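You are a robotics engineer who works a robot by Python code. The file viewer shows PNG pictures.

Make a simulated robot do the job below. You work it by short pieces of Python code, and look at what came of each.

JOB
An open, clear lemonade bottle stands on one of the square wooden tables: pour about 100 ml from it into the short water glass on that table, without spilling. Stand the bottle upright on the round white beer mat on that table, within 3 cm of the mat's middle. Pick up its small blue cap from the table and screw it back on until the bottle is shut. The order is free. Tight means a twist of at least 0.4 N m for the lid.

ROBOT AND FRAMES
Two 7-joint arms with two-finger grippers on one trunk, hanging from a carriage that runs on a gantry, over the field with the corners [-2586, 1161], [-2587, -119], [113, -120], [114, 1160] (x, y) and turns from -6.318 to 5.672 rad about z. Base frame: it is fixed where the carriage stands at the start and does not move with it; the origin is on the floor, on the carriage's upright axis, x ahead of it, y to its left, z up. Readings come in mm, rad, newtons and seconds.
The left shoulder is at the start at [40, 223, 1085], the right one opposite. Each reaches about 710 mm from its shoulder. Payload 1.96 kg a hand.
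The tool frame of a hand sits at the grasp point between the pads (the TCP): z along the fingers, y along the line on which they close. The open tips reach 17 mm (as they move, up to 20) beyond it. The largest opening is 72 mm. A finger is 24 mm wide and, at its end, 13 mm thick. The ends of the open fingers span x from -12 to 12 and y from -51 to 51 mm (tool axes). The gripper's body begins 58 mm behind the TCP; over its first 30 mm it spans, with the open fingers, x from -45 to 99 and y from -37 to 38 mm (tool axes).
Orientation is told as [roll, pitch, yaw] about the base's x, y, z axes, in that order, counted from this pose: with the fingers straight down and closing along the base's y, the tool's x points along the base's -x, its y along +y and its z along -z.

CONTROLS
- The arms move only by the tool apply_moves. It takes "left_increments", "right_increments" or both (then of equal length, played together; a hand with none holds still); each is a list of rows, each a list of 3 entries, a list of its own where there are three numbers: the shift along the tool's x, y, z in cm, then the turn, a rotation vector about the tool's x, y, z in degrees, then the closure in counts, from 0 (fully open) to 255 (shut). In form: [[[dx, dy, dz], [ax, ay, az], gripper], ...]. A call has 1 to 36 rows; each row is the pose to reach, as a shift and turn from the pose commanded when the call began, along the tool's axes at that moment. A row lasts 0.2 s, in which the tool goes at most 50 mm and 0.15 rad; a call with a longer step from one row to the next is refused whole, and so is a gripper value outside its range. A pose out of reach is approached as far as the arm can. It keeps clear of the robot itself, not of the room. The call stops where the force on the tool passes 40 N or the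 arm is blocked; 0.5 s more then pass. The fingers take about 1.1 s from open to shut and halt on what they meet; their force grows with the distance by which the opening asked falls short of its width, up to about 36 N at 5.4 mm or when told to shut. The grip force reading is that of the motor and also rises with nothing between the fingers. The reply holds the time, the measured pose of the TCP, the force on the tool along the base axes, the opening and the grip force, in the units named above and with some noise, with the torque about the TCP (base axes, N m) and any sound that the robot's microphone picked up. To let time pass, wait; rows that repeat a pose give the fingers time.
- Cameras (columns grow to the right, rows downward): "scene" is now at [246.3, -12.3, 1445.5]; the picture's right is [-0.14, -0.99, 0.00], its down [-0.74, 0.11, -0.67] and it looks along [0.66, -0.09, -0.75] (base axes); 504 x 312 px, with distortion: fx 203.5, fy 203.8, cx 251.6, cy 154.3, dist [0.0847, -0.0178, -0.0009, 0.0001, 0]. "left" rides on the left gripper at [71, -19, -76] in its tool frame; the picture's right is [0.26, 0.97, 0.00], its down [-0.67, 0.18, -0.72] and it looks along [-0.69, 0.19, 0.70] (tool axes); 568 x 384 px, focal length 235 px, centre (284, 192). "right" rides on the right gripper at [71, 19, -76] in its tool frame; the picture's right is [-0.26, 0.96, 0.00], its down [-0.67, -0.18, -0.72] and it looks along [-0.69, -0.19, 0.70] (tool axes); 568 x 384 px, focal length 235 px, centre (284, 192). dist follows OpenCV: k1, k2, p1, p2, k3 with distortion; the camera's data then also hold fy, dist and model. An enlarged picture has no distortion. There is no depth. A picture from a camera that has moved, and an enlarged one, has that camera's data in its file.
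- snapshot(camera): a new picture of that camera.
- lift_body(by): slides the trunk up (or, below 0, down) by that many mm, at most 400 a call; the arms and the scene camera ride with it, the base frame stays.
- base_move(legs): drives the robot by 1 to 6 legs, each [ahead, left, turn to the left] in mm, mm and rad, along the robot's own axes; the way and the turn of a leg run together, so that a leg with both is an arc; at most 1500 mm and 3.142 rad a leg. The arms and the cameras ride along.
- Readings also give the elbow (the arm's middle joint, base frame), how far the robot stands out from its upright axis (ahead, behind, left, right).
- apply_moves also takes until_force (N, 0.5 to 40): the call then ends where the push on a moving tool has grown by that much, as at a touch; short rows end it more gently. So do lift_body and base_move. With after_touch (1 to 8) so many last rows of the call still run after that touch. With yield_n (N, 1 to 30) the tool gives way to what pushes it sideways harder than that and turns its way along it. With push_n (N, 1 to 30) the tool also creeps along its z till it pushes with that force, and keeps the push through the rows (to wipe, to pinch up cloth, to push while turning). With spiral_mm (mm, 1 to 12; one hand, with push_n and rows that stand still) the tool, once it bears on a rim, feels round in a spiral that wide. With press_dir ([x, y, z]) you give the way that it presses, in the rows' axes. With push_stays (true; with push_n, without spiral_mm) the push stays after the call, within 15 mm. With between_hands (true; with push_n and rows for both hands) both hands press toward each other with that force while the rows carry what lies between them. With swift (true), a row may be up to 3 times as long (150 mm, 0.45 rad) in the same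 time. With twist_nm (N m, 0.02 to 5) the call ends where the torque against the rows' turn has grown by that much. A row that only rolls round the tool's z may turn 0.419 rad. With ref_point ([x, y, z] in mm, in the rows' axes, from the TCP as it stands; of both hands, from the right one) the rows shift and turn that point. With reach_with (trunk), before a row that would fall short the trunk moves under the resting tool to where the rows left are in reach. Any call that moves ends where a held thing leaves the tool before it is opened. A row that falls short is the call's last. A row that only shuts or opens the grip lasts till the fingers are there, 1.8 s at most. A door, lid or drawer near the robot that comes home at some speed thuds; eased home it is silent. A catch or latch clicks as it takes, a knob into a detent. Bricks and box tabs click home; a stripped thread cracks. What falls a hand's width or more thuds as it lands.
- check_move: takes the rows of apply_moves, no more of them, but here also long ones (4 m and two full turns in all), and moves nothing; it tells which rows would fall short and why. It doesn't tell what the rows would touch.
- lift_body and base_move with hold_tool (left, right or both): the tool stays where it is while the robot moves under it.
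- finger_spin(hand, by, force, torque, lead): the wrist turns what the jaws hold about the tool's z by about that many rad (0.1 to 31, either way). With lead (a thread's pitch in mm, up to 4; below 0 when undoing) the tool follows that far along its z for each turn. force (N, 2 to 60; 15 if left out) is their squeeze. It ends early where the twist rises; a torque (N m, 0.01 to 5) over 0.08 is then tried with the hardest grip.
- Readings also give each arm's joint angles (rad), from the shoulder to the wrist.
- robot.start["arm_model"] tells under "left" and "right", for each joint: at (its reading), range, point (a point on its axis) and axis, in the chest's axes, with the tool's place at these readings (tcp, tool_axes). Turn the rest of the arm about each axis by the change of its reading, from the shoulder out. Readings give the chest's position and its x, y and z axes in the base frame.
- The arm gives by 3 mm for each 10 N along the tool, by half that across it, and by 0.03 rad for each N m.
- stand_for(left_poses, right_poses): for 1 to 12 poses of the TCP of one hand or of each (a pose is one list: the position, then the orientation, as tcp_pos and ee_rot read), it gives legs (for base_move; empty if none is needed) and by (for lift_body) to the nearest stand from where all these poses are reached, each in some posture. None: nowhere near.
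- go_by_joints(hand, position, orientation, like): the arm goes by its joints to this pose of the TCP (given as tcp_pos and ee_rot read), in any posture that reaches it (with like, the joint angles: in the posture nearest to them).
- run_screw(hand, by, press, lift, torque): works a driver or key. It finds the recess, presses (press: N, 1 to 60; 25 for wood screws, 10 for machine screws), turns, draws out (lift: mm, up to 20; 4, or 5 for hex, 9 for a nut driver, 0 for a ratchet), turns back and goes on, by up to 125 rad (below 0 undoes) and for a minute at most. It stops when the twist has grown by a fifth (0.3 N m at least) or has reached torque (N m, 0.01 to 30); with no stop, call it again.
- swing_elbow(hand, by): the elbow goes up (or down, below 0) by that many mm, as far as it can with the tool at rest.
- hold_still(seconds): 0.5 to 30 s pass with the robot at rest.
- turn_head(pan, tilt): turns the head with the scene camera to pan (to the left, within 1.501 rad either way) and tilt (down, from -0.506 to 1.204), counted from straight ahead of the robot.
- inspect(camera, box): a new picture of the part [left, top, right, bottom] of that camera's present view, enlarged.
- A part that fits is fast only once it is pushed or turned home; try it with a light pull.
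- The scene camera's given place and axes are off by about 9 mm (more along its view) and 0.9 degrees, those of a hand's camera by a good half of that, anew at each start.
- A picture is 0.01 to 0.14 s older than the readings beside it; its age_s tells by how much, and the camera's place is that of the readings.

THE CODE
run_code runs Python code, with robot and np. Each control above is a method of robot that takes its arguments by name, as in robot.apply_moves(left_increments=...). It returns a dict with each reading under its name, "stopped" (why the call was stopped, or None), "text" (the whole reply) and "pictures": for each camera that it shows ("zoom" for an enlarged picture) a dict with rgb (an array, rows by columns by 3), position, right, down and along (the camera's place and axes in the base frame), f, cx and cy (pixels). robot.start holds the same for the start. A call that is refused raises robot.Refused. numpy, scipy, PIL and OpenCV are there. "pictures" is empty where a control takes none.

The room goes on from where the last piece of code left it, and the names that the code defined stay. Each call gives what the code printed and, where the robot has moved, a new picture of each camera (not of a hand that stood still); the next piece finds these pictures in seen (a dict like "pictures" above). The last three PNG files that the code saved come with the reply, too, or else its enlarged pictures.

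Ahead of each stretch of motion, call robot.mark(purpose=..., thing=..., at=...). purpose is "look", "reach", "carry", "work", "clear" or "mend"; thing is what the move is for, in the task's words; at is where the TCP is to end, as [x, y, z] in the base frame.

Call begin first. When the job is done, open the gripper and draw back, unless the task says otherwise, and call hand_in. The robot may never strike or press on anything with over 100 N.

Request:
begin()

```text
The code runs in /workdir/runs/start0.
time_s: 0.0
left_tcp_pos: [363.2, 62.7, 1127.5]
left_ee_rot: [0.001, -0.001, -0.001]
left_ft_force: [0.7, 0.1, -0.1]
left_wrist_torque: [0.01, -0.01, 0.02]
left_gripper_width: 72.1
left_grip_force: 0.1
left_joint angles: [2.876, -0.056, 0.63, 1.524, 0.51, -1.34, 0.124]
left_elbow: [130.8, 194.7, 1331.4]
right_tcp_pos: [351.4, -265.0, 1163.8]
right_ee_rot: [0.001, 0.0, 0.0]
right_ft_force: [0.4, 0.1, -1.0]
right_wrist_torque: [-0.07, -0.01, -0.03]
right_gripper_width: 72.1
right_grip_force: 0.1
right_joint angles: [2.96, 0.136, 0.25, 1.491, 1.22, -1.384, -0.99]
right_elbow: [112.9, -249.5, 1334.9]
trunk travel left (down, up): [-408.0, 432.0]
robot x, y, heading: [0.5, 0.6, 0.001]
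stands out: [408.0, 94.0, 282.0, 317.0]
chest position: [0.2, -1.0, 1084.5]
chest axes: [[1.0, 0.0, 0.0], [0.0, 1.0, 0.0], [0.0, 0.0, 1.0]]
head pan, tilt: [-0.141, 0.841]
at 0 s; pictures: scene, right, left
```

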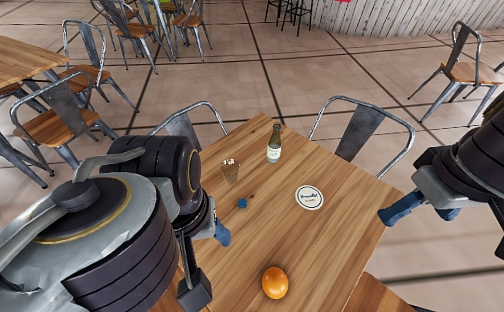

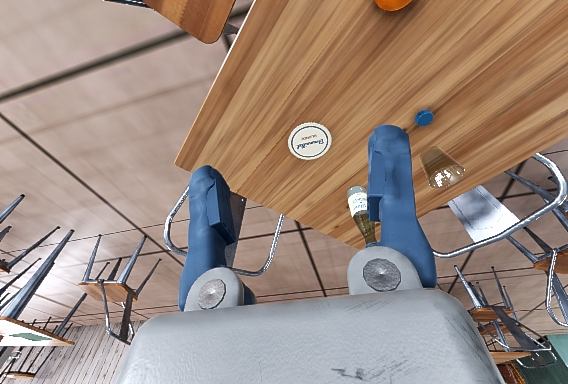

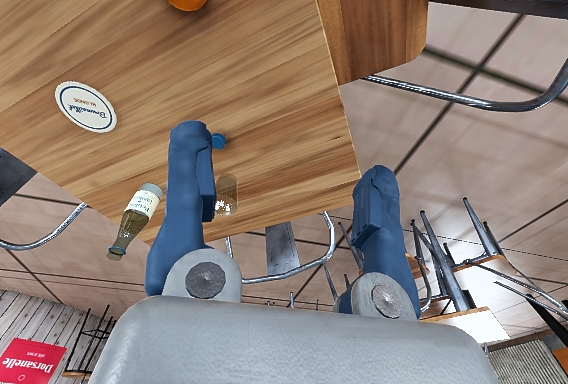

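```python
import json
from PIL import Image
print(robot.start.keys())
for k,v in robot.start.items():
    if k not in('pictures',): print(k, v)
for c,p in robot.start['pictures'].items():
    print(c,{k:v for k,v in p.items() if k!='rgb'})
z1=robot.inspect(camera='scene',box=[200,110,340,220])
print(z1['text'])
print({k:v for k,v in z1['pictures']['zoom'].items() if k!='rgb'}, z1['pictures']['zoom']['rgb'].shape)
```

```text
dict_keys(['stopped', 'text', 'time_s', 'left_tcp_pos', 'left_ee_rot', 'left_ft_force', 'left_wrist_torque', 'left_gripper_width', 'left_grip_force', 'left_joint angles', 'left_elbow', 'right_tcp_pos', 'right_ee_rot', 'right_ft_force', 'right_wrist_torque', 'right_gripper_width', 'right_grip_force', 'right_joint angles', 'right_elbow', 'trunk travel left (down, up)', 'robot x, y, heading', 'stands out', 'chest position', 'chest axes', 'head pan, tilt', 'pictures', 'arm_model'])
stopped None
text time_s: 0.0
left_tcp_pos: [363.2, 62.7, 1127.5]
left_ee_rot: [0.001, -0.001, -0.001]
left_ft_force: [0.7, 0.1, -0.1]
left_wrist_torque: [0.01, -0.01, 0.02]
left_gripper_width: 72.1
left_grip_force: 0.1
left_joint angles: [2.876, -0.056, 0.63, 1.524, 0.51, -1.34, 0.124]
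left_elbow: [130.8, 194.7, 1331.4]
right_tcp_pos: [351.4, -265.0, 1163.8]
right_ee_rot: [0.001, 0.0, 0.0]
right_ft_force: [0.4, 0.1, -1.0]
right_wrist_torque: [-0.07, -0.01, -0.03]
right_gripper_width: 72.1
right_grip_force: 0.1
right_joint angles: [2.96, 0.136, 0.25, 1.491, 1.22, -1.384, -0.99]
right_elbow: [112.9, -249.5, 1334.9]
trunk travel left (down, up): [-408.0, 432.0]
robot x, y, heading: [0.5, 0.6, 0.001]
stands out: [408.0, 94.0, 282.0, 317.0]
chest position: [0.2, -1.0, 1084.5]
chest axes: [[1.0, 0.0, 0.0], [0.0, 1.0, 0.0], [0.0, 0.0, 1.0]]
head pan, tilt: [-0.141, 0.841]
time_s 0.0
left_tcp_pos [363.2, 62.7, 1127.5]
left_ee_rot [0.001, -0.001, -0.001]
left_ft_force [0.7, 0.1, -0.1]
left_wrist_torque [0.01, -0.01, 0.02]
left_gripper_width 72.1
left_grip_force 0.1
left_joint angles [2.876, -0.056, 0.63, 1.524, 0.51, -1.34, 0.124]
left_elbow [130.8, 194.7, 1331.4]
right_tcp_pos [351.4, -265.0, 1163.8]
right_ee_rot [0.001, 0.0, 0.0]
right_ft_force [0.4, 0.1, -1.0]
right_wrist_torque [-0.07, -0.01, -0.03]
right_gripper_width 72.1
right_grip_force 0.1
right_joint angles [2.96, 0.136, 0.25, 1.491, 1.22, -1.384, -0.99]
right_elbow [112.9, -249.5, 1334.9]
trunk travel left (down, up) [-408.0, 432.0]
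robot x, y, heading [0.5, 0.6, 0.001]
stands out [408.0, 94.0, 282.0, 317.0]
chest position [0.2, -1.0, 1084.5]
chest axes [[1.0, 0.0, 0.0], [0.0, 1.0, 0.0], [0.0, 0.0, 1.0]]
head pan, tilt [-0.141, 0.841]
arm_model {'left': {'at': [2.87543, -0.05603, 0.62954, 1.5235, 0.51033, -1.34111, 0.12392], 'range': [[-1.15192, 2.96706], [-0.40143, 2.56563], [-2.56563, 2.56563], [0.03491, 2.51327], [-1.46608, 1.46608], [-2.00713, 2.00713], [-3.00197, 3.00197]], 'point': [[40.0, 157.9, 0.0], [40.0, 222.7, 0.0], [60.5, 218.3, 75.3], [129.8, 191.8, 244.3], [295.8, 70.7, 230.8], [362.8, 62.3, 215.0], [362.9, 62.3, 160.0]], 'axis': [[0.0, -1.0, 0.0], [-0.9648, 0.0, 0.263], [-0.2626, 0.056, -0.9633], [0.5799, 0.8071, -0.1112], [0.2258, -0.0281, 0.9738], [-0.1237, -0.9923, 0.0], [-0.0001, 0.0, 1.0]], 'slides': [False, False, False, False, False, False, False], 'tcp': [362.9, 62.3, 42.0], 'tool_axes': [[-1.0, 0.0001, -0.0001], [0.0001, 1.0, 0.0], [0.0001, 0.0, -1.0]]}, 'right': {'at': [2.96008, 0.13579, 0.24871, 1.49034, 1.21946, -1.38492, -0.98995], 'range': [[-1.15192, 2.96706], [-0.40143, 2.56563], [-2.56563, 2.56563], [0.03491, 2.51327], [-1.46608, 1.46608], [-2.00713, 2.00713], [-3.00197, 3.00197]], 'point': [[40.0, -157.9, 0.0], [40.0, -222.7, 0.0], [54.0, -233.3, 76.2], [113.3, -251.2, 250.0], [314.1, -208.1, 264.4], [351.5, -265.1, 251.5], [351.5, -265.1, 196.5]], 'axis': [[0.0, -1.0, 0.0], [0.9836, 0.0, -0.1806], [0.1789, -0.1354, 0.9745], [-0.2185, 0.9603, 0.1735], [-0.1012, 0.1546, -0.9828], [-0.8362, -0.5485, -0.0002], [0.0002, 0.0, -1.0]], 'slides': [False, False, False, False, False, False, False], 'tcp': [351.5, -265.1, 78.5], 'tool_axes': [[-1.0, 0.0003, -0.0002], [0.0003, 1.0, 0.0], [0.0002, 0.0, -1.0]]}}
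scene {'position': array([ 246.3,  -12.3, 1445.5]), 'right': array([-0.1417, -0.9899,  0.    ]), 'down': array([-0.7379,  0.1056, -0.6666]), 'along': array([ 0.6599, -0.0945, -0.7454]), 'f': 203.5, 'cx': 251.6, 'cy': 154.3, 'fy': 203.8, 'dist': array([ 0.0847, -0.0178, -0.0009,  0.0001,  0.    ]), 'model': 'radial', 'age_s': 0.09}
right {'position': array([ 281.9, -245.7, 1239.5]), 'right': array([0.2622, 0.965 , 0.001 ]), 'down': array([ 0.6747, -0.184 ,  0.7147]), 'along': array([ 0.69  , -0.1868, -0.6994]), 'f': 235.0, 'cx': 284.0, 'cy': 192.0, 'age_s': 0.103}
left {'position': array([ 292. ,   43.8, 1202.5]), 'right': array([-2.622e-01,  9.650e-01,  6.000e-04]), 'down': array([0.6733, 0.1824, 0.7165]), 'along': array([ 0.6914,  0.1882, -0.6976]), 'f': 235.0, 'cx': 284.0, 'cy': 192.0, 'age_s': 0.118}
2.87 times; it has an f, cx and cy of its own
{'position': array([ 246.3,  -12.3, 1445.5]), 'right': array([-0.1417, -0.9899,  0.    ]), 'down': array([-0.7379,  0.1056, -0.6666]), 'along': array([ 0.6599, -0.0945, -0.7454]), 'f': 583.3, 'cx': 200.7, 'cy': 126.1, 'age_s': 0.09} (313, 504, 3)
at 0 s; pictures: 002_zoom.png
```

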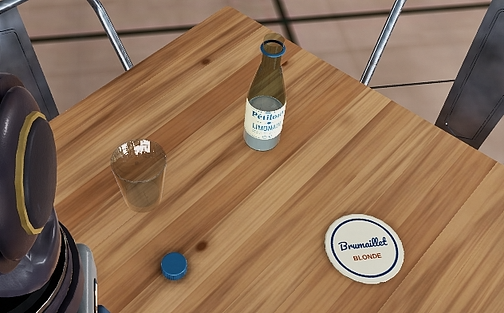

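```python
Z={}
def zoom(cam,box,name=None,save=True):
    r=robot.inspect(camera=cam,box=box); p=r['pictures']['zoom']
    if name: Z[name]=p
    print(name,r['text'],p['rgb'].shape,p['f'],p['cx'],p['cy'])
    return p
def sheet(ps,fn,scale=2):
    ims=[Image.fromarray(np.asarray(p['rgb']).astype(np.uint8)) for p in ps]
    ims=[i.resize((i.width*scale,i.height*scale),Image.BICUBIC) for i in ims]
    W=sum(i.width for i in ims);H=max(i.height for i in ims)
    o=Image.new('RGB',(W,H));x=0
    for i in ims:o.paste(i,(x,0));x+=i.width
    o.save(fn)
sheet([zoom('scene',[240,118,310,168],'sb')],'a.png')
sheet([zoom('scene',[195,155,275,210],'sg')],'b.png')
sheet([zoom('scene',[270,172,350,222],'sm')],'c.png')
```

```text
sb 6.28 times; it has an f, cx and cy of its own (313, 504, 3) 1278.3 106.3 226.8
sg 5.73 times; it has an f, cx and cy of its own (313, 504, 3) 1165.7 346.2 -4.1
sm 6.30 times; it has an f, cx and cy of its own (313, 504, 3) 1282.3 -109.8 -109.5
at 0 s; pictures: a.png, b.png, c.png
```

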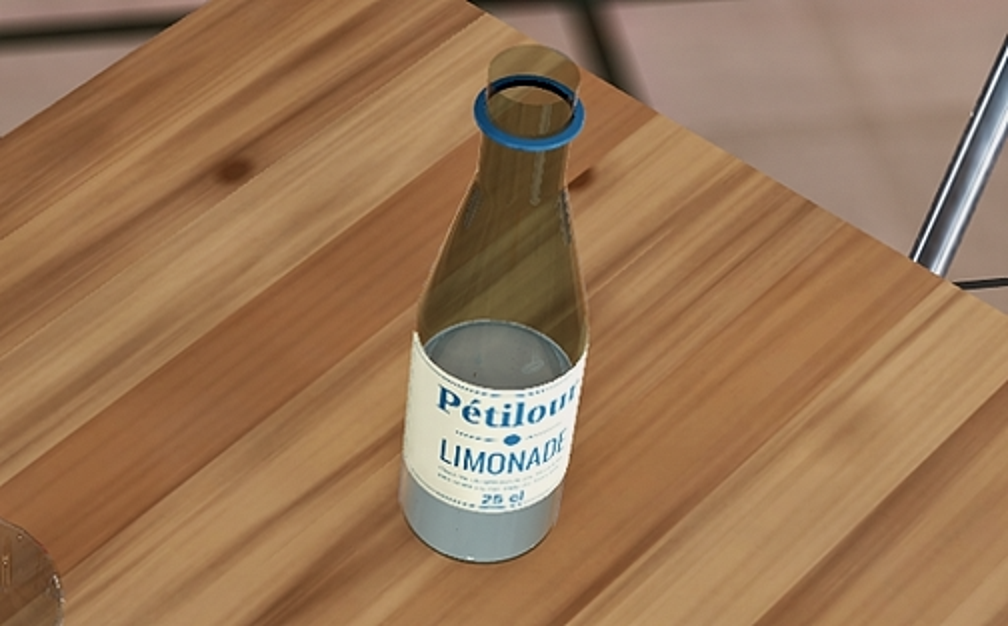

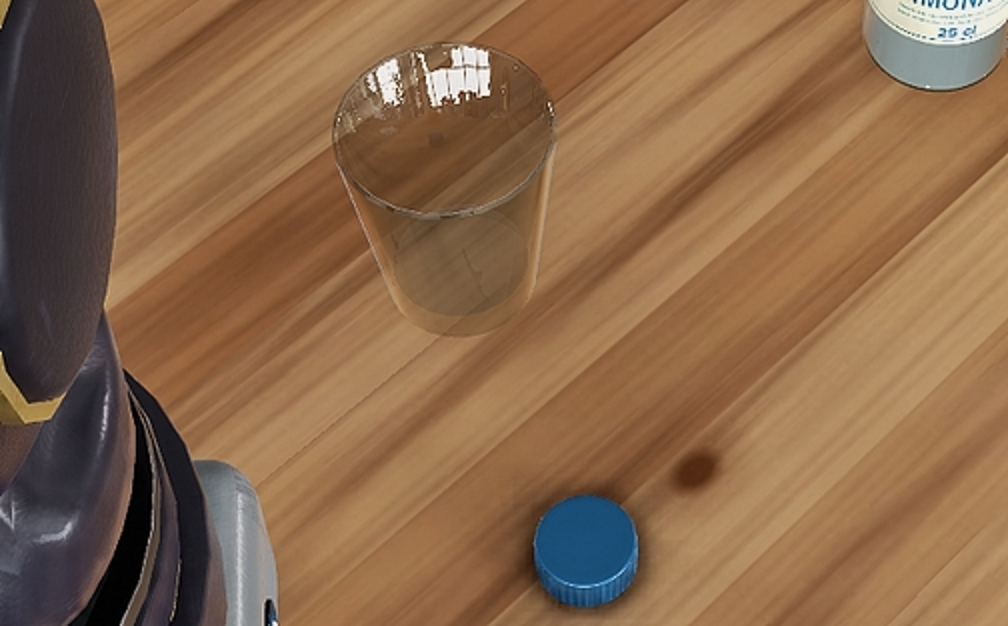

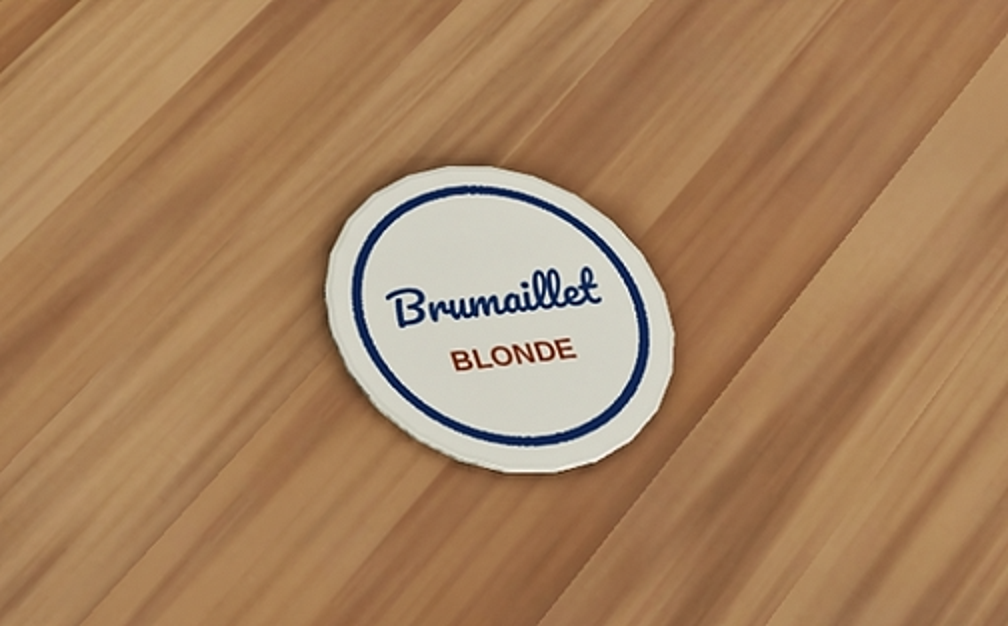

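```python
sheet([zoom('right',[385,100,495,195],'rg')],'a.png')
sheet([zoom('right',[275,110,385,215],'rm')],'b.png')
sheet([zoom('left',[85,175,195,265],'lb')],'c.png')
```

```text
rg 4.04 times; it has an f, cx and cy of its own (384, 568, 3) 950.0 -346.6 371.9
rm 3.66 times; it has an f, cx and cy of its own (384, 568, 3) 859.5 115.8 299.9
lb 4.27 times; it has an f, cx and cy of its own (384, 568, 3) 1002.8 898.4 72.5
at 0 s; pictures: a.png, b.png, c.png
```

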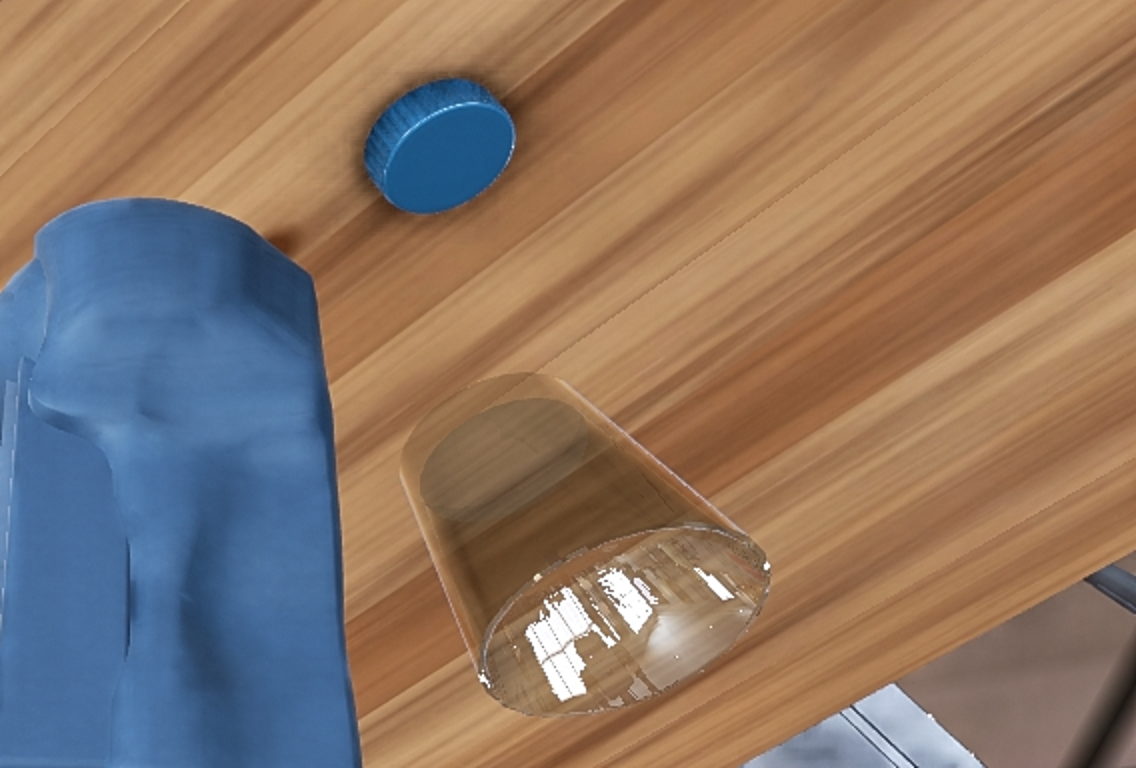

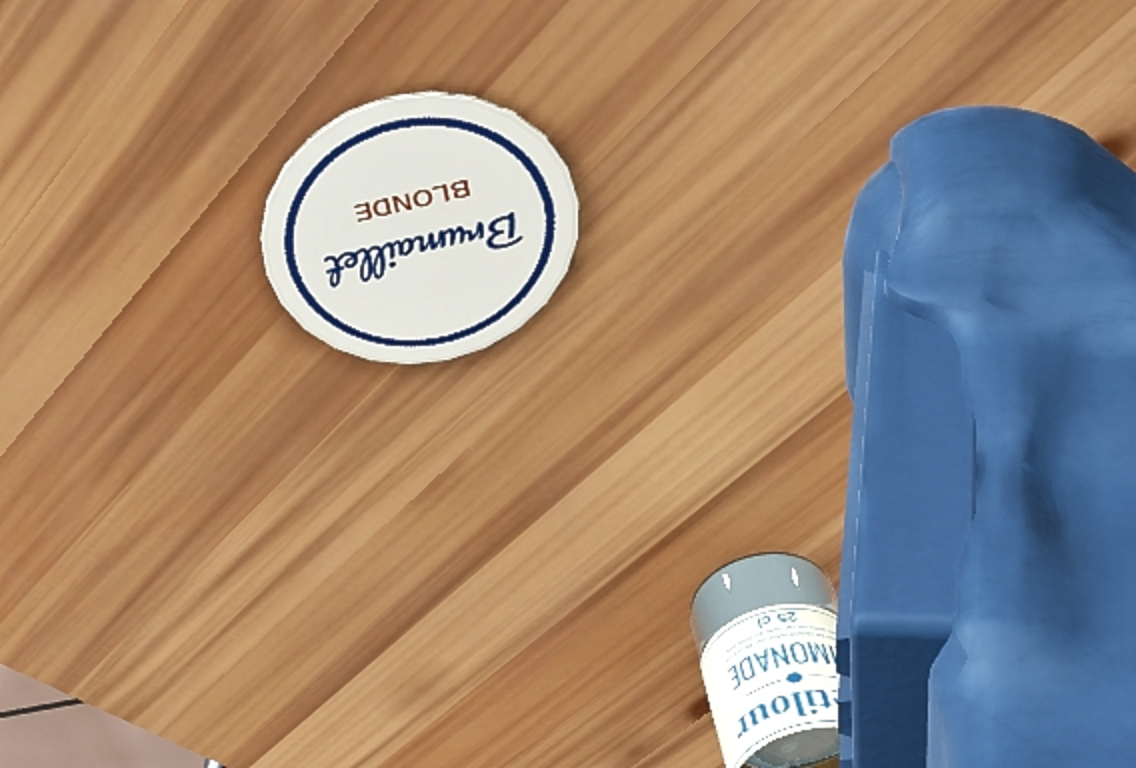

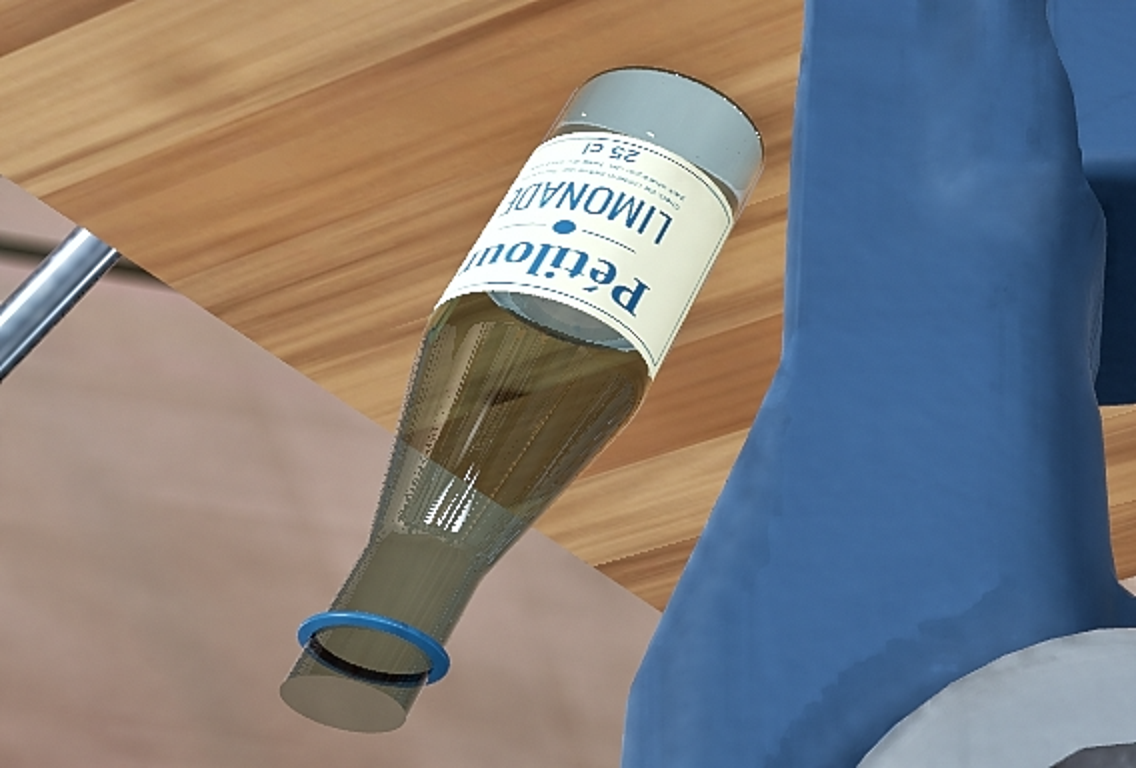

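```python
sheet([zoom('left',[40,70,140,140],'lm')],'a.png')
sheet([zoom('left',[175,125,275,220],'lg')],'b.png')
sheet([zoom('scene',[100,90,460,312],'sall')],'c.png')
```

```text
lm 5.49 times; it has an f, cx and cy of its own (384, 568, 3) 1289.3 1348.2 669.3
lg 4.04 times; it has an f, cx and cy of its own (384, 568, 3) 950.0 522.5 270.8
sall 1.46 times; it has an f, cx and cy of its own (313, 504, 3) 296.1 215.5 92.4
at 0 s; pictures: a.png, b.png, c.png
```

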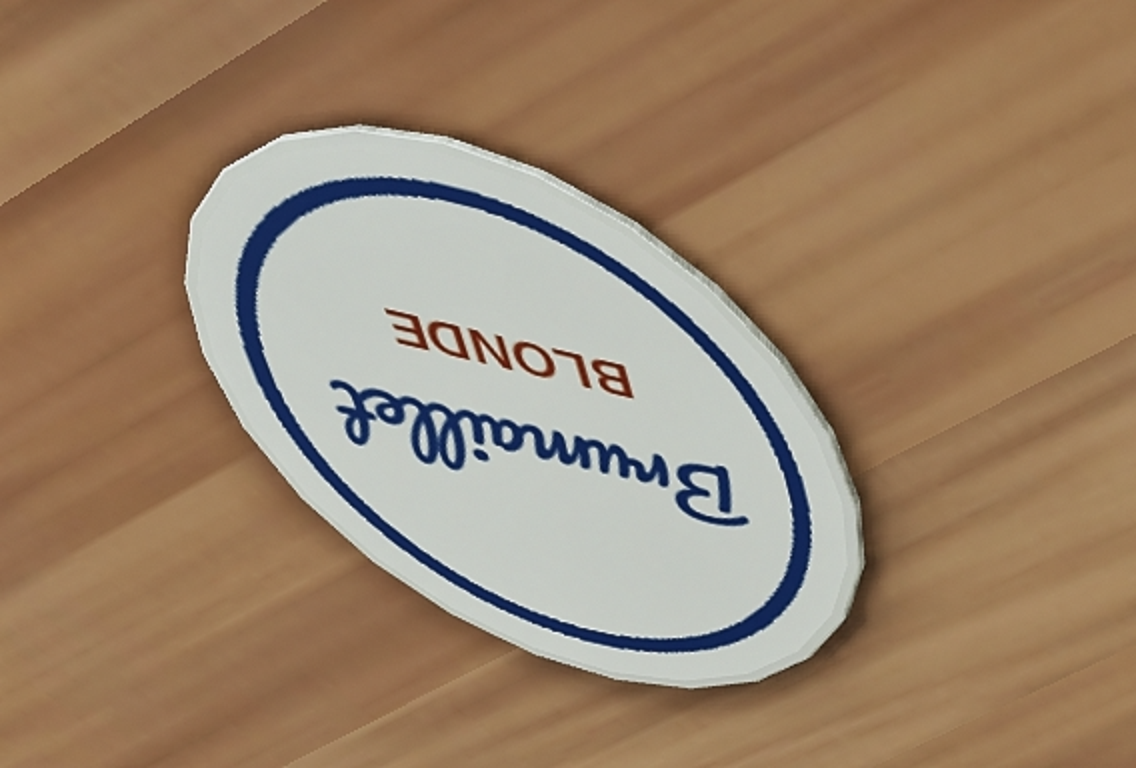

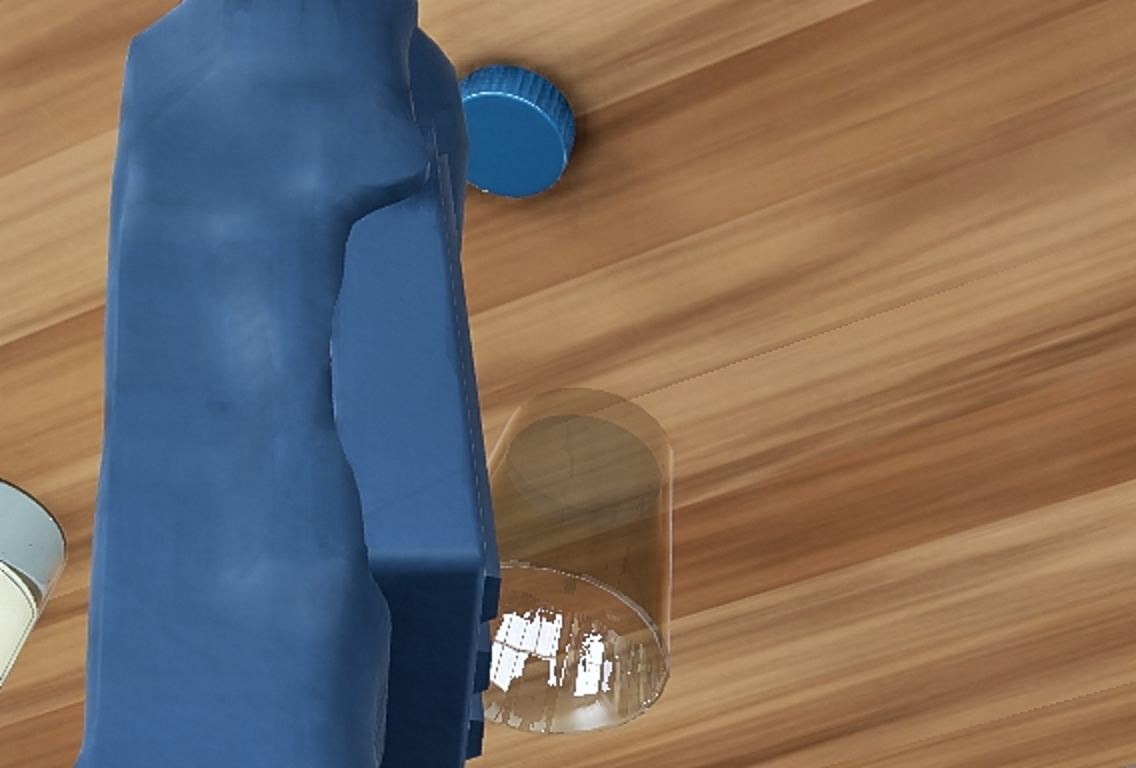

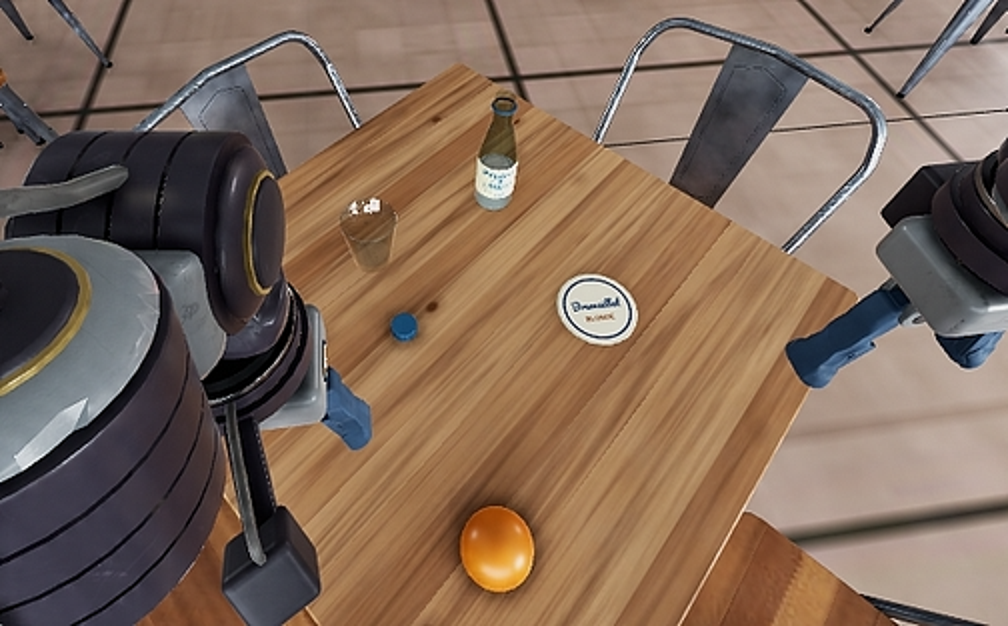

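```python
def ray(p,u,v,s=2):
    u=u/s;v=v/s
    d=np.array(p['along'])+np.array(p['right'])*(u-p['cx'])/p['f']+np.array(p['down'])*(v-p['cy'])/p.get('fy',p['f'])
    return np.array(p['position'],float),d/np.linalg.norm(d)
def tri(rs):
    A=np.zeros((3,3));b=np.zeros(3)
    for o,d in rs:
        M=np.eye(3)-np.outer(d,d);A+=M;b+=M@o
    x=np.linalg.solve(A,b)
    return x,[round(float(np.linalg.norm(np.cross(x-o,d))),1) for o,d in rs]
def onz(p,u,v,z,s=2):
    o,d=ray(p,u,v,s);return o+d*(z-o[2])/d[2]
def proj(p,X,s=2):
    X=np.asarray(X,float)-np.array(p['position'])
    a=X@np.array(p['along'])
    return np.stack([(p['cx']+p['f']*(X@np.array(p['right']))/a)*s,(p['cy']+p.get('fy',p['f'])*(X@np.array(p['down']))/a)*s],-1)
np.set_printoptions(precision=2,suppress=True)
print('mat c',tri([ray(Z['sm'],500,315),ray(Z['rm'],420,232),ray(Z['lm'],530,422)]))
print('i dot',tri([ray(Z['sm'],527,282),ray(Z['rm'],391,274),ray(Z['lm'],481,455)]))
print('cap top',tri([ray(Z['sg'],586,540),ray(Z['rg'],449,158),ray(Z['lg'],509,145)]))
print('glass rim',tri([ray(Z['sg'],444,129),ray(Z['rg'],626,621),ray(Z['lg'],548,649)]))
print('glass bot',tri([ray(Z['sg'],462,263),ray(Z['rg'],505,460),ray(Z['lg'],584,464)]))
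print('bottle ring',tri([ray(Z['sb'],529,112),ray(Z['lb'],374,648)]))
print('bottle top',tri([ray(Z['sb'],534,74),ray(Z['lb'],343,700)]))
print('label dot',tri([ray(Z['sb'],512,440),ray(Z['lb'],564,227),ray(Z['rm'],794,677)]))
```

```text
mat c (array([ 598.81, -271.97,  771.22]), [7.1, 3.5, 3.8])
i dot (array([ 610.31, -284.08,  770.05]), [7.0, 3.5, 4.8])
cap top (array([605.09, -22.63, 780.1 ]), [8.7, 3.8, 5.6])
glass rim (array([716.61,   9.25, 853.78]), [9.8, 4.9, 5.9])
glass bot (array([714.91,   7.79, 781.85]), [8.8, 4.2, 5.2])
bottle ring (array([ 821.8 , -188.21,  938.23]), [3.6, 3.6])
bottle top (array([ 821.89, -188.53,  952.82]), [3.5, 3.5])
label dot (array([ 770.36, -176.41,  839.59]), [8.2, 4.0, 4.8])
at 0 s; pictures: none, as the robot has not moved
```

```python
import cv2
from scipy.spatial.transform import Rotation as Rot
from scipy.optimize import least_squares
def tiles(cam,x0,y0,x1,y1,w,h):
    out=[]
    for y in np.arange(y0,y1-1,h*0.95):
        for x in np.arange(x0,x1-1,w*0.95):
            W,H=(504,312) if cam=='scene' else (568,384)
            xx=min(x,W-w);yy=min(y,H-h)
            out.append(robot.inspect(camera=cam,box=[int(xx),int(yy),int(xx+w),int(yy+h)])['pictures']['zoom'])
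    return out
T0={'scene':tiles('scene',170,105,410,312,126,78),'right':tiles('right',170,0,568,255,142,96),'left':tiles('left',0,0,370,250,142,96)}
def ortho(ts,z,xr=(250,1050),yr=(-600,350),res=1.0):
    xs=np.arange(xr[1],xr[0],-res);ys=np.arange(yr[1],yr[0],-res)
    G=np.stack(list(np.meshgrid(xs,ys,indexing='ij'))+[np.full((len(xs),len(ys)),z)],-1)
    out=np.zeros(G.shape,np.uint8)
    for p in ts:
        uv=proj(p,G,1).astype(np.float32)-0.5
        H,W=p['rgb'].shape[:2]
        m=(uv[...,0]>=0)&(uv[...,0]<=W-1)&(uv[...,1]>=0)&(uv[...,1]<=H-1)&((G-p['position'])@p['along']>0)
        im=cv2.remap(np.asarray(p['rgb'],np.uint8),uv[...,0],uv[...,1],cv2.INTER_LINEAR)
        out[m]=im[m]
    return out
O={c:ortho(T0[c],768) for c in T0}
for c,f in zip(O,'abc'):Image.fromarray(O[c]).save(f+'.png')
```

```text
at 0 s; pictures: a.png, b.png, c.png
```

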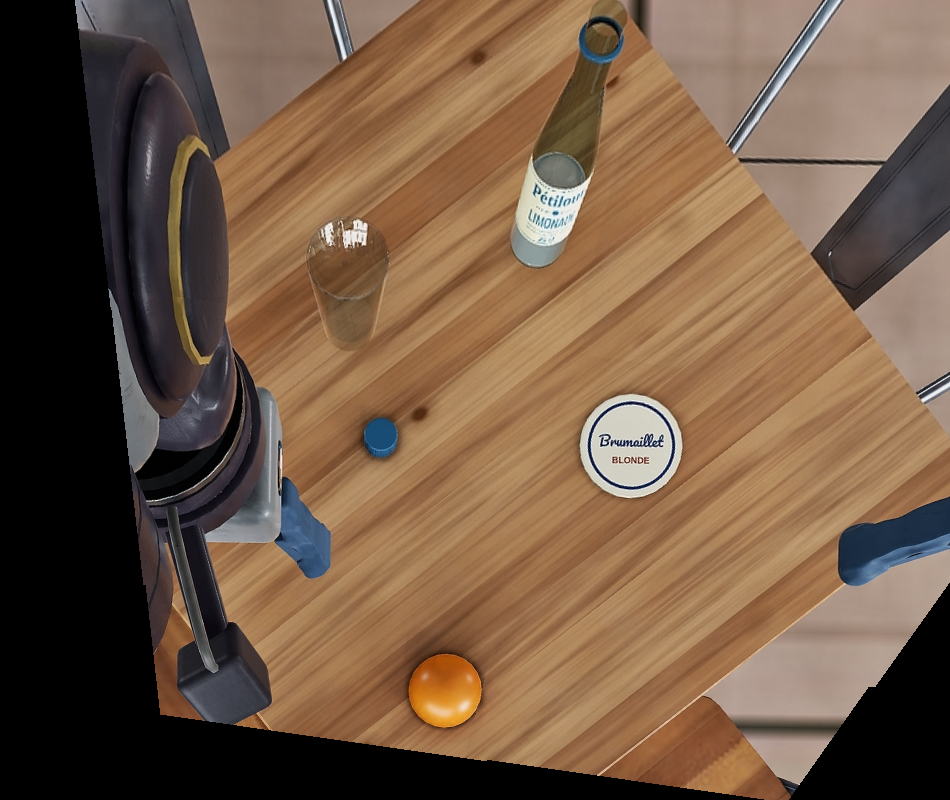

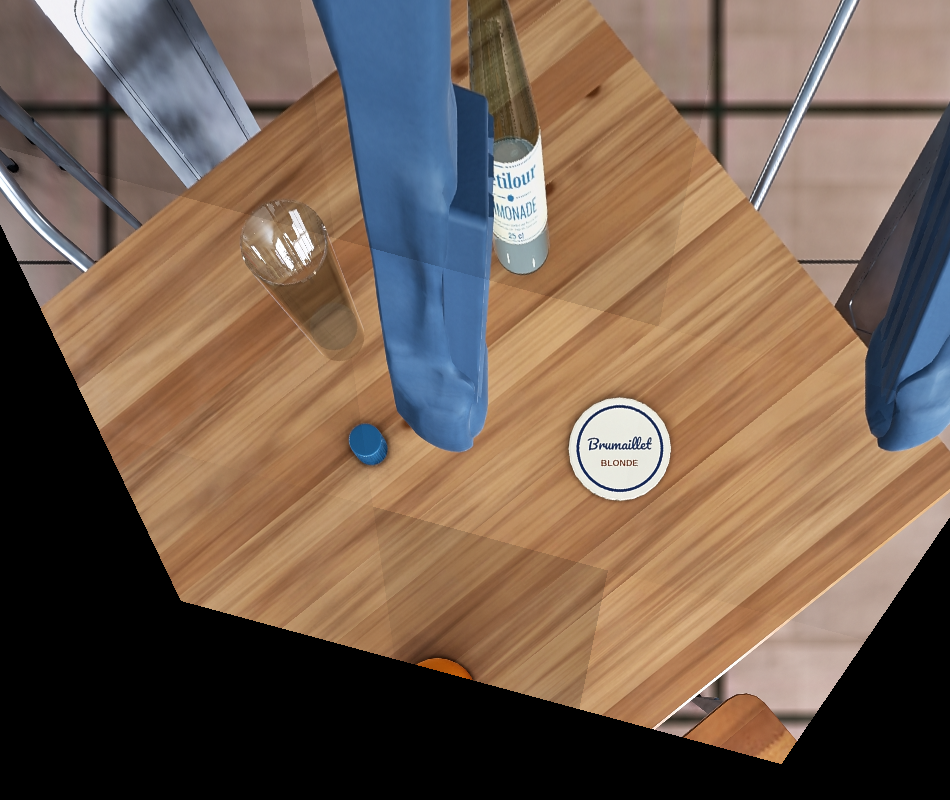

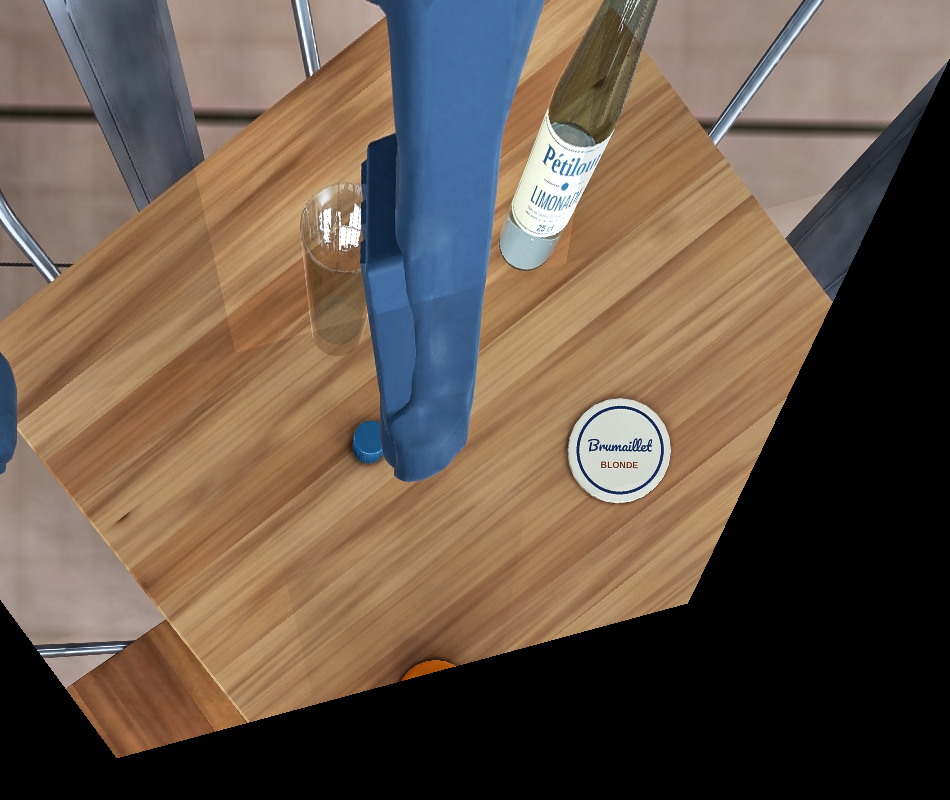

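```python
CAL={c:np.zeros(6) for c in('scene','right','left')}
def camR(p):
    R=np.stack([p['right'],p['down'],p['along']],1).astype(float);U,S,Vt=np.linalg.svd(R);return U@Vt
def cor(p,cam,cal=None,extra=None):
    c=(CAL if cal is None else cal)[cam]
    if extra is not None:c=c+extra
    R=camR(p);R2=R@Rot.from_rotvec(c[3:]).as_matrix()
    q=dict(p);q['position']=np.array(p['position'])+R@c[:3];q['right'],q['down'],q['along']=R2.T
    return q
VIEWS={}
def addview(name,cam,ts):VIEWS[name]=dict(cam=cam,ts=ts,ex=np.zeros(6))
for c in T0:addview(c+'0',c,T0[c])
ZT=768.
XR=(250,1100);YR=(-600,350)
def vortho(n):
    v=VIEWS[n];return ortho([cor(p,v['cam'],extra=v['ex']) for p in v['ts']],ZT,XR,YR)
def prep(o):
    f=o.astype(np.float32);g=np.log(f.mean(2)+10)
    wood=(f[...,0]>f[...,2]*1.35)&(f[...,0]>f[...,1]*1.1)&(f[...,0]>80)
    wood=cv2.morphologyEx(wood.astype(np.uint8),cv2.MORPH_CLOSE,np.ones((3,3),np.uint8))
    return cv2.GaussianBlur(g,(0,0),0.9)-cv2.GaussianBlur(g,(0,0),5),wood
def match(n1,n2,h=22,sr=18,step=22,thr=0.8):
    a,ma=prep(vortho(n1));b,mb=prep(vortho(n2));out=[]
    v1,v2=VIEWS[n1],VIEWS[n2]
    p1=cor(v1['ts'][0],v1['cam'],extra=v1['ex']);p2=cor(v2['ts'][0],v2['cam'],extra=v2['ex'])
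    for i in range(h+sr,a.shape[0]-h-sr-1,step):
        for j in range(h+sr,a.shape[1]-h-sr-1,step):
            if ma[i-h:i+h+1,j-h:j+h+1].mean()<0.995 or mb[i-h:i+h+1,j-h:j+h+1].mean()<0.995:continue
            r=cv2.matchTemplate(b[i-h-sr:i+h+sr+1,j-h-sr:j+h+sr+1],a[i-h:i+h+1,j-h:j+h+1],cv2.TM_CCOEFF_NORMED)
            k,l=np.unravel_index(r.argmax(),r.shape)
            if r[k,l]<thr or min(k,l)<1 or max(k,l)>2*sr-1:continue
            g=np.array([r[k+1,l]-r[k-1,l],r[k,l+1]-r[k,l-1]])/2
            xy=(r[k+1,l+1]+r[k-1,l-1]-r[k+1,l-1]-r[k-1,l+1])/4
            H=-np.array([[r[k+1,l]+r[k-1,l]-2*r[k,l],xy],[xy,r[k,l+1]+r[k,l-1]-2*r[k,l]]],float)
            if np.linalg.eigvalsh(H)[0]<=1e-4:continue
            d=np.clip(np.linalg.solve(H,g),-1.5,1.5)
            pa=a[i-h:i+h+1,j-h:j+h+1];gi,gj=np.gradient(pa);S=np.array([[(gi*gi).sum(),(gi*gj).sum()],[(gi*gj).sum(),(gj*gj).sum()]],float)
            w,V=np.linalg.eigh(S);Wt=np.diag([max(0.03,min(1,w[0]/w[1])),1])@V.T/0.3
            X1=np.array([XR[1]-i,YR[1]-j,ZT]);X2=np.array([XR[1]-(i+k-sr+d[0]),YR[1]-(j+l-sr+d[1]),ZT])
            out.append((camR(p1).T@(X1-p1['position']),camR(p2).T@(X2-p2['position']),Wt))
    if out:MATCH[(n1,n2)]=[np.array(x) for x in zip(*out)]
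    print(n1,n2,len(out))
MATCH={};PTS={}
def cdir(p,u,v,s=2):
    d=np.array([(u/s-p['cx'])/p['f'],(v/s-p['cy'])/p['f'],1]);return d/np.linalg.norm(d)
def addpt(name,view,p,u,v,s=2):PTS.setdefault(name,[]).append((view,cdir(p,u,v,s)))
for nm,obs in {'idot':[('sm',527,282),('rm',391,274),('lm',481,455)],'cap':[('sg',586,540),('rg',449,158),('lg',509,145)],'ring':[('sb',529,112),('lb',374,648)],'top':[('sb',534,74),('lb',343,700)],'ldot':[('sb',512,440),('lb',564,227),('rm',794,677)]}.items():
    for z,u,v in obs:addpt(nm,{'s':'scene0','r':'right0','l':'left0'}[z[0]],Z[z],u,v)
ZPRI=None
def BA(verbose=True):
    global ZT
    cams=list(CAL);vn=list(VIEWS)
    R0={n:camR(VIEWS[n]['ts'][0]) for n in vn}
    def un(x):
        cal={c:x[6*i:6*i+6]*[1,1,1,1e-3,1e-3,1e-3] for i,c in enumerate(cams)}
        ex={n:x[19+6*i:25+6*i]*[1,1,1,1e-3,1e-3,1e-3] for i,n in enumerate(vn)}
        P={}
        for n in vn:
            c=cal[VIEWS[n]['cam']]+ex[n];P[n]=(VIEWS[n]['ts'][0]['position']+R0[n]@c[:3],R0[n]@Rot.from_rotvec(c[3:]).as_matrix())
        return cal,x[18],ex,P
    def res(x,rep=False):
        cal,zt,ex,P=un(x);r=[]
        for i,c in enumerate(cams):
            s=np.array([4.5,4.5,7,9,9,9])*(1 if c=='scene' else 0.55);r.append(x[6*i:6*i+6]/s)
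        for i,n in enumerate(vn):r.append(x[19+6*i:25+6*i]/VIEWS[n].get('sig',np.array([.6,.6,.6,1,1,1])))
        if ZPRI:r.append([(zt-ZPRI[0])/ZPRI[1]])
        for (a,b),(d1,d2,W) in MATCH.items():
            X=[]
            for n,d in((a,d1),(b,d2)):
                o,R=P[n];D=d@R.T;X.append((o+D*((zt-o[2])/D[:,2:]))[:,:2])
            e=np.einsum('nij,nj->ni',W,X[0]-X[1]).ravel()
            if rep:print(a,b,'med',np.median(abs(e)).round(2))
            r.append(np.sign(e)*np.sqrt(np.log1p(e*e))*0.7)
        for nm,obs in PTS.items():
            rs=[(P[n][0],P[n][1]@d) for n,d in obs];X,e=tri(rs)
            if rep:print(nm,X,e)
            for o,d in rs:r.append(np.cross(X-o,d)/0.4)
        return np.concatenate(r)
    k=np.array([1,1,1,1e3,1e3,1e3])
    x0=np.concatenate([CAL[c]*k for c in cams]+[[ZT]]+[VIEWS[n]['ex']*k for n in vn])
    s=least_squares(res,x0,max_nfev=60)
    cal,ZT,ex,P=un(s.x);CAL.update(cal)
    for n in vn:VIEWS[n]['ex']=ex[n]
    sd=np.sqrt(np.diag(np.linalg.inv(s.jac.T@s.jac)))
    if verbose:
        res(s.x,True);print('ZT',ZT,sd[18])
        for i,c in enumerate(cams):print(c,s.x[6*i:6*i+6],sd[6*i:6*i+6])
for it in range(2):
    for a,b in(('scene0','right0'),('scene0','left0'),('left0','right0')):match(a,b,sr=18 if it==0 else 5)
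    BA()
```

```text
scene0 right0 315
scene0 left0 242
left0 right0 324
scene0 right0 med 0.13
scene0 left0 med 0.11
left0 right0 med 0.14
idot [ 609.32 -280.44  771.16] [0.5, 1.5, 1.1]
cap [602.77 -19.69 780.59] [0.6, 0.2, 0.5]
ring [ 800.32 -173.43  949.77] [0.1, 0.1]
top [ 801.15 -173.93  963.33] [0.3, 0.3]
ldot [ 772.17 -172.67  836.66] [0.2, 0.4, 0.5]
ZT 768.8605150099521 6.212100193520504
scene [ -5.35   5.7   -2.65  -0.36  -7.46 -10.89] [2.24 2.28 3.17 3.45 2.88 2.74]
right [ 0.69 -2.1  -3.   -4.55 -2.11  4.33] [2.33 1.74 2.66 2.4  2.58 2.33]
left [-3.87  2.79  1.6   9.89  4.48 -7.03] [2.18 1.74 2.74 2.36 2.33 2.33]
scene0 right0 301
scene0 left0 240
left0 right0 291
scene0 right0 med 0.03
scene0 left0 med 0.04
left0 right0 med 0.04
idot [ 611.56 -282.08  768.07] [0.5, 1.5, 1.0]
cap [605.39 -19.61 777.56] [0.6, 0.2, 0.5]
ring [ 803.96 -174.73  947.95] [0.1, 0.1]
top [ 804.78 -175.24  961.6 ] [0.3, 0.3]
ldot [ 775.64 -173.87  834.07] [0.2, 0.4, 0.6]
ZT 765.5859590445788 6.225425350820185
scene [-5.78  5.14 -3.73  0.25 -6.83 -9.49] [2.26 2.29 3.18 3.44 3.15 3.21]
right [-0.21 -2.19 -2.74 -4.98 -2.99  5.58] [2.33 1.75 2.67 2.41 2.86 2.7 ]
left [-3.19  2.99  2.34  9.34  3.43 -6.01] [2.18 1.75 2.74 2.34 2.64 2.81]
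at 0 s; pictures: none, as the robot has not moved
```

```python
AM=robot.start['arm_model']
def rod(a,t):
    K=np.array([[0,-a[2],a[1]],[a[2],0,-a[0]],[-a[1],a[0],0]]);return np.eye(3)+np.sin(t)*K+(1-np.cos(t))*K@K
def Rz(t):return rod([0,0,1],t)
ARM={}
for h in AM:
    m=AM[h];ax=np.array(m['axis']);ax/=np.linalg.norm(ax,axis=1)[:,None]
    U,S,Vt=np.linalg.svd(np.array(m['tool_axes']).T)
    ARM[h]=dict(at=np.array(m['at']),rg=np.array(m['range']),pt=np.array(m['point']),ax=ax,tcp=np.array(m['tcp']),R=U@Vt)
def fk(h,q,st=None):
    m=ARM[h];R=np.eye(3);t=np.zeros(3)
    if st is not None:R=Rz(st[2]);t=np.array([st[0],st[1],st[3]],float)
    P=[];A=[]
    for i in range(7):
        P.append(R@m['pt'][i]+t);A.append(R@m['ax'][i])
        Q=rod(m['ax'][i],q[i]-m['at'][i]);t=t+R@(m['pt'][i]-Q@m['pt'][i]);R=R@Q
    return R@m['tcp']+t,R@m['R'],np.array(P),np.array(A)
def ik(h,p,R,q0,st,n=60,mid=0.0):
    q=np.array(q0,float);rg=ARM[h]['rg']
    for it in range(n):
        x,Rc,P,A=fk(h,q,st)
        e=np.r_[(p-x)/200,Rot.from_matrix(R@Rc.T).as_rotvec()]
        if np.linalg.norm(e)<1e-3 and (mid==0 or it>10):break
        J=np.r_[np.cross(A,x-P).T/200,A.T]
        w=np.ones(7)
        for k in range(2):
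            Jw=J*w;Ji=Jw.T@np.linalg.inv(Jw@Jw.T+1e-3*np.eye(6));dq=Ji@e
            if mid and it<10:
                u=(q-rg.mean(1))/(rg[:,1]-rg[:,0])*2;dq+=w*((np.eye(7)-Ji@Jw)@(-mid*u**5))
            bad=((q>=rg[:,1]-1e-6)&(dq>0))|((q<=rg[:,0]+1e-6)&(dq<0))
            if not bad.any():break
            w[bad]=0
        q=np.clip(q+dq*min(1,0.4/max(1e-9,abs(dq).max())),rg[:,0],rg[:,1])
    return q,np.linalg.norm(e)
RD=np.diag([-1.,1,-1])
def rpy2R(r):return Rot.from_euler('xyz',r).as_matrix()@RD
def R2rpy(R):return Rot.from_matrix(R@RD.T).as_euler('xyz')
def sideR(yaw,alpha,camtop):
    z=np.array([np.cos(yaw)*np.cos(alpha),np.sin(yaw)*np.cos(alpha),-np.sin(alpha)]);y=np.array([-np.sin(yaw),np.cos(yaw),0])
    if camtop:y=-y
    return np.stack([np.cross(y,z),y,z],1)
def marg(h,q):rg=ARM[h]['rg'];return np.minimum(q-rg[:,0],rg[:,1]-q).min()
rng=np.random.default_rng(0)
def allik(h,p,R,st,N=25):
    out=[];rg=ARM[h]['rg']
    for i in range(N):
        q,e=ik(h,p,R,ARM[h]['at'] if i==0 else rng.uniform(rg[:,0],rg[:,1]),st)
        if e<5e-3:
            q,e=ik(h,p,R,q,st,mid=0.3)
            if e<5e-3 and all(abs(q-o).max()>0.5 for o in out):out.append(q)
    return out
B=np.array([804,-175,766+70.])
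for st in([113,-119,0.35,1050],[113,-60,0.45,980]):
  for al,ct in((0,True),(0.26,True),(0.55,False)):
    print(st,al,ct)
    for q in allik('right',B,sideR(0.3,al,ct),st):print('   ',q,round(marg('right',q),2),fk('right',q,st)[2][3])
```

```text
[113, -119, 0.35, 1050] 0 True
    [ 1.53 -0.27 -0.58  1.15  0.5   0.94 -2.13] 0.13 [ 447.07 -176.13 1017.04]
    [ 0.75 -0.34 -2.09  1.14  0.55  0.32 -0.78] 0.06 [ 376.78 -190.55  874.3 ]
    [ 0.93  0.68  1.73  1.13 -0.59  0.37  1.22] 0.84 [ 443.93 -385.84  921.53]
    [ 1.22  0.67  1.16  1.11 -0.67  0.55  1.59] 0.79 [ 466.32 -378.22  964.46]
    [ 1.54  0.5   0.49  1.12 -0.63  0.82  2.13] 0.84 [ 485.63 -341.99 1018.3 ]
[113, -119, 0.35, 1050] 0.26 True
    [ 1.71 -0.3  -0.64  1.3   0.03  0.77 -2.41] 0.1 [ 445.55 -170.46 1062.36]
    [ 1.64  0.64  0.73  1.29 -0.22  0.63  2.11] 0.89 [ 482.63 -371.73 1044.76]
    [ 0.99  0.77  1.86  1.29 -0.14  0.52  1.31] 0.7 [ 448.28 -405.65  943.32]
    [ 0.78 -0.4  -2.22  1.29  0.22  0.61 -0.82] 0.01 [ 375.19 -175.23  884.73]
    [ 1.36  0.77  1.25  1.29 -0.2   0.57  1.72] 1.17 [ 469.46 -399.19  998.13]
[113, -119, 0.35, 1050] 0.55 False
    [ 1.83  0.54  0.61  1.26  0.17  0.35 -0.7 ] 0.94 [ 484.01 -347.83 1088.6 ]
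    [ 1.92 -0.06 -0.34  1.26 -0.21  0.36  0.21] 0.34 [ 463.77 -222.24 1113.95]
    [ 1.27  0.76  1.71  1.24  0.4   0.52 -1.46] 0.86 [ 469.5  -395.7   992.96]
[113, -60, 0.45, 980] 0 True
    [ 1.73 -0.2  -0.75  1.54  0.36  1.16 -2.03] 0.2 [ 464.53 -100.26 1001.7 ]
    [ 1.26  1.15  1.35  1.52 -0.57  0.51  1.45] 0.9 [ 455.65 -393.33  933.92]
    [ 0.77 -0.25 -2.01  1.5   0.68  0.63 -0.51] 0.15 [ 398.03 -126.02  801.61]
    [ 1.99  0.66 -0.02  1.49 -0.76  0.88  2.24] 0.7 [ 494.63 -300.6  1039.25]
    [ 1.81  0.98  0.51  1.5  -0.71  0.67  1.81] 0.75 [ 478.98 -362.25  992.79]
[113, -60, 0.45, 980] 0.26 True
    [ 1.8  -0.26 -1.    1.59 -0.35  0.96 -2.42] 0.14 [ 455.26  -91.62 1023.5 ]
    [ 2.01  1.05  0.58  1.6  -0.17  0.56  1.98] 0.91 [ 466.1  -379.71 1019.19]
    [ 1.52  1.2   1.29  1.6  -0.04  0.54  1.69] 0.91 [ 453.54 -402.44  966.51]
    [ 0.73 -0.18 -2.26  1.59  0.4   0.92 -0.46] 0.22 [ 401.54 -138.34  797.04]
    [1.13 1.21 1.8  1.61 0.03 0.54 1.54] 0.76 [ 445.89 -406.45  935.21]
[113, -60, 0.45, 980] 0.55 False
    [ 2.19  0.93  0.52  1.54  0.27  0.31 -0.88] 0.78 [ 468.36 -358.36 1056.88]
    [ 1.78 -0.26 -1.25  1.47 -0.77  0.65  0.64] 0.14 [ 457.3   -95.19 1025.86]
    [ 1.63  1.14  1.43  1.51  0.54  0.42 -1.25] 0.93 [ 464.33 -387.87  984.12]
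    [ 0.9  -0.18 -2.4   1.52 -0.42  1.19  2.06] 0.16 [ 427.7  -122.57  834.76]
    [ 2.31  0.51 -0.08  1.54 -0.1   0.28 -0.42] 0.66 [ 469.66 -278.75 1111.69]
    [ 2.11  0.   -0.7   1.51 -0.54  0.42  0.18] 0.4 [ 465.12 -157.58 1095.33]
at 0 s; pictures: none, as the robot has not moved
```

```python
sheet([zoom('scene',[365,150,490,240],'sf')],'a.png')
sheet([zoom('right',[150,110,470,330],'rf')],'b.png')
sheet([zoom('left',[120,110,440,330],'lf')],'c.png')
```

```text
sf 3.60 times; it has an f, cx and cy of its own (313, 504, 3) 732.1 -343.9 14.7
rf 1.75 times; it has an f, cx and cy of its own (384, 568, 3) 410.2 238.6 143.1
lf 1.75 times; it has an f, cx and cy of its own (384, 568, 3) 410.2 291.0 143.1
at 0 s; pictures: a.png, b.png, c.png
```

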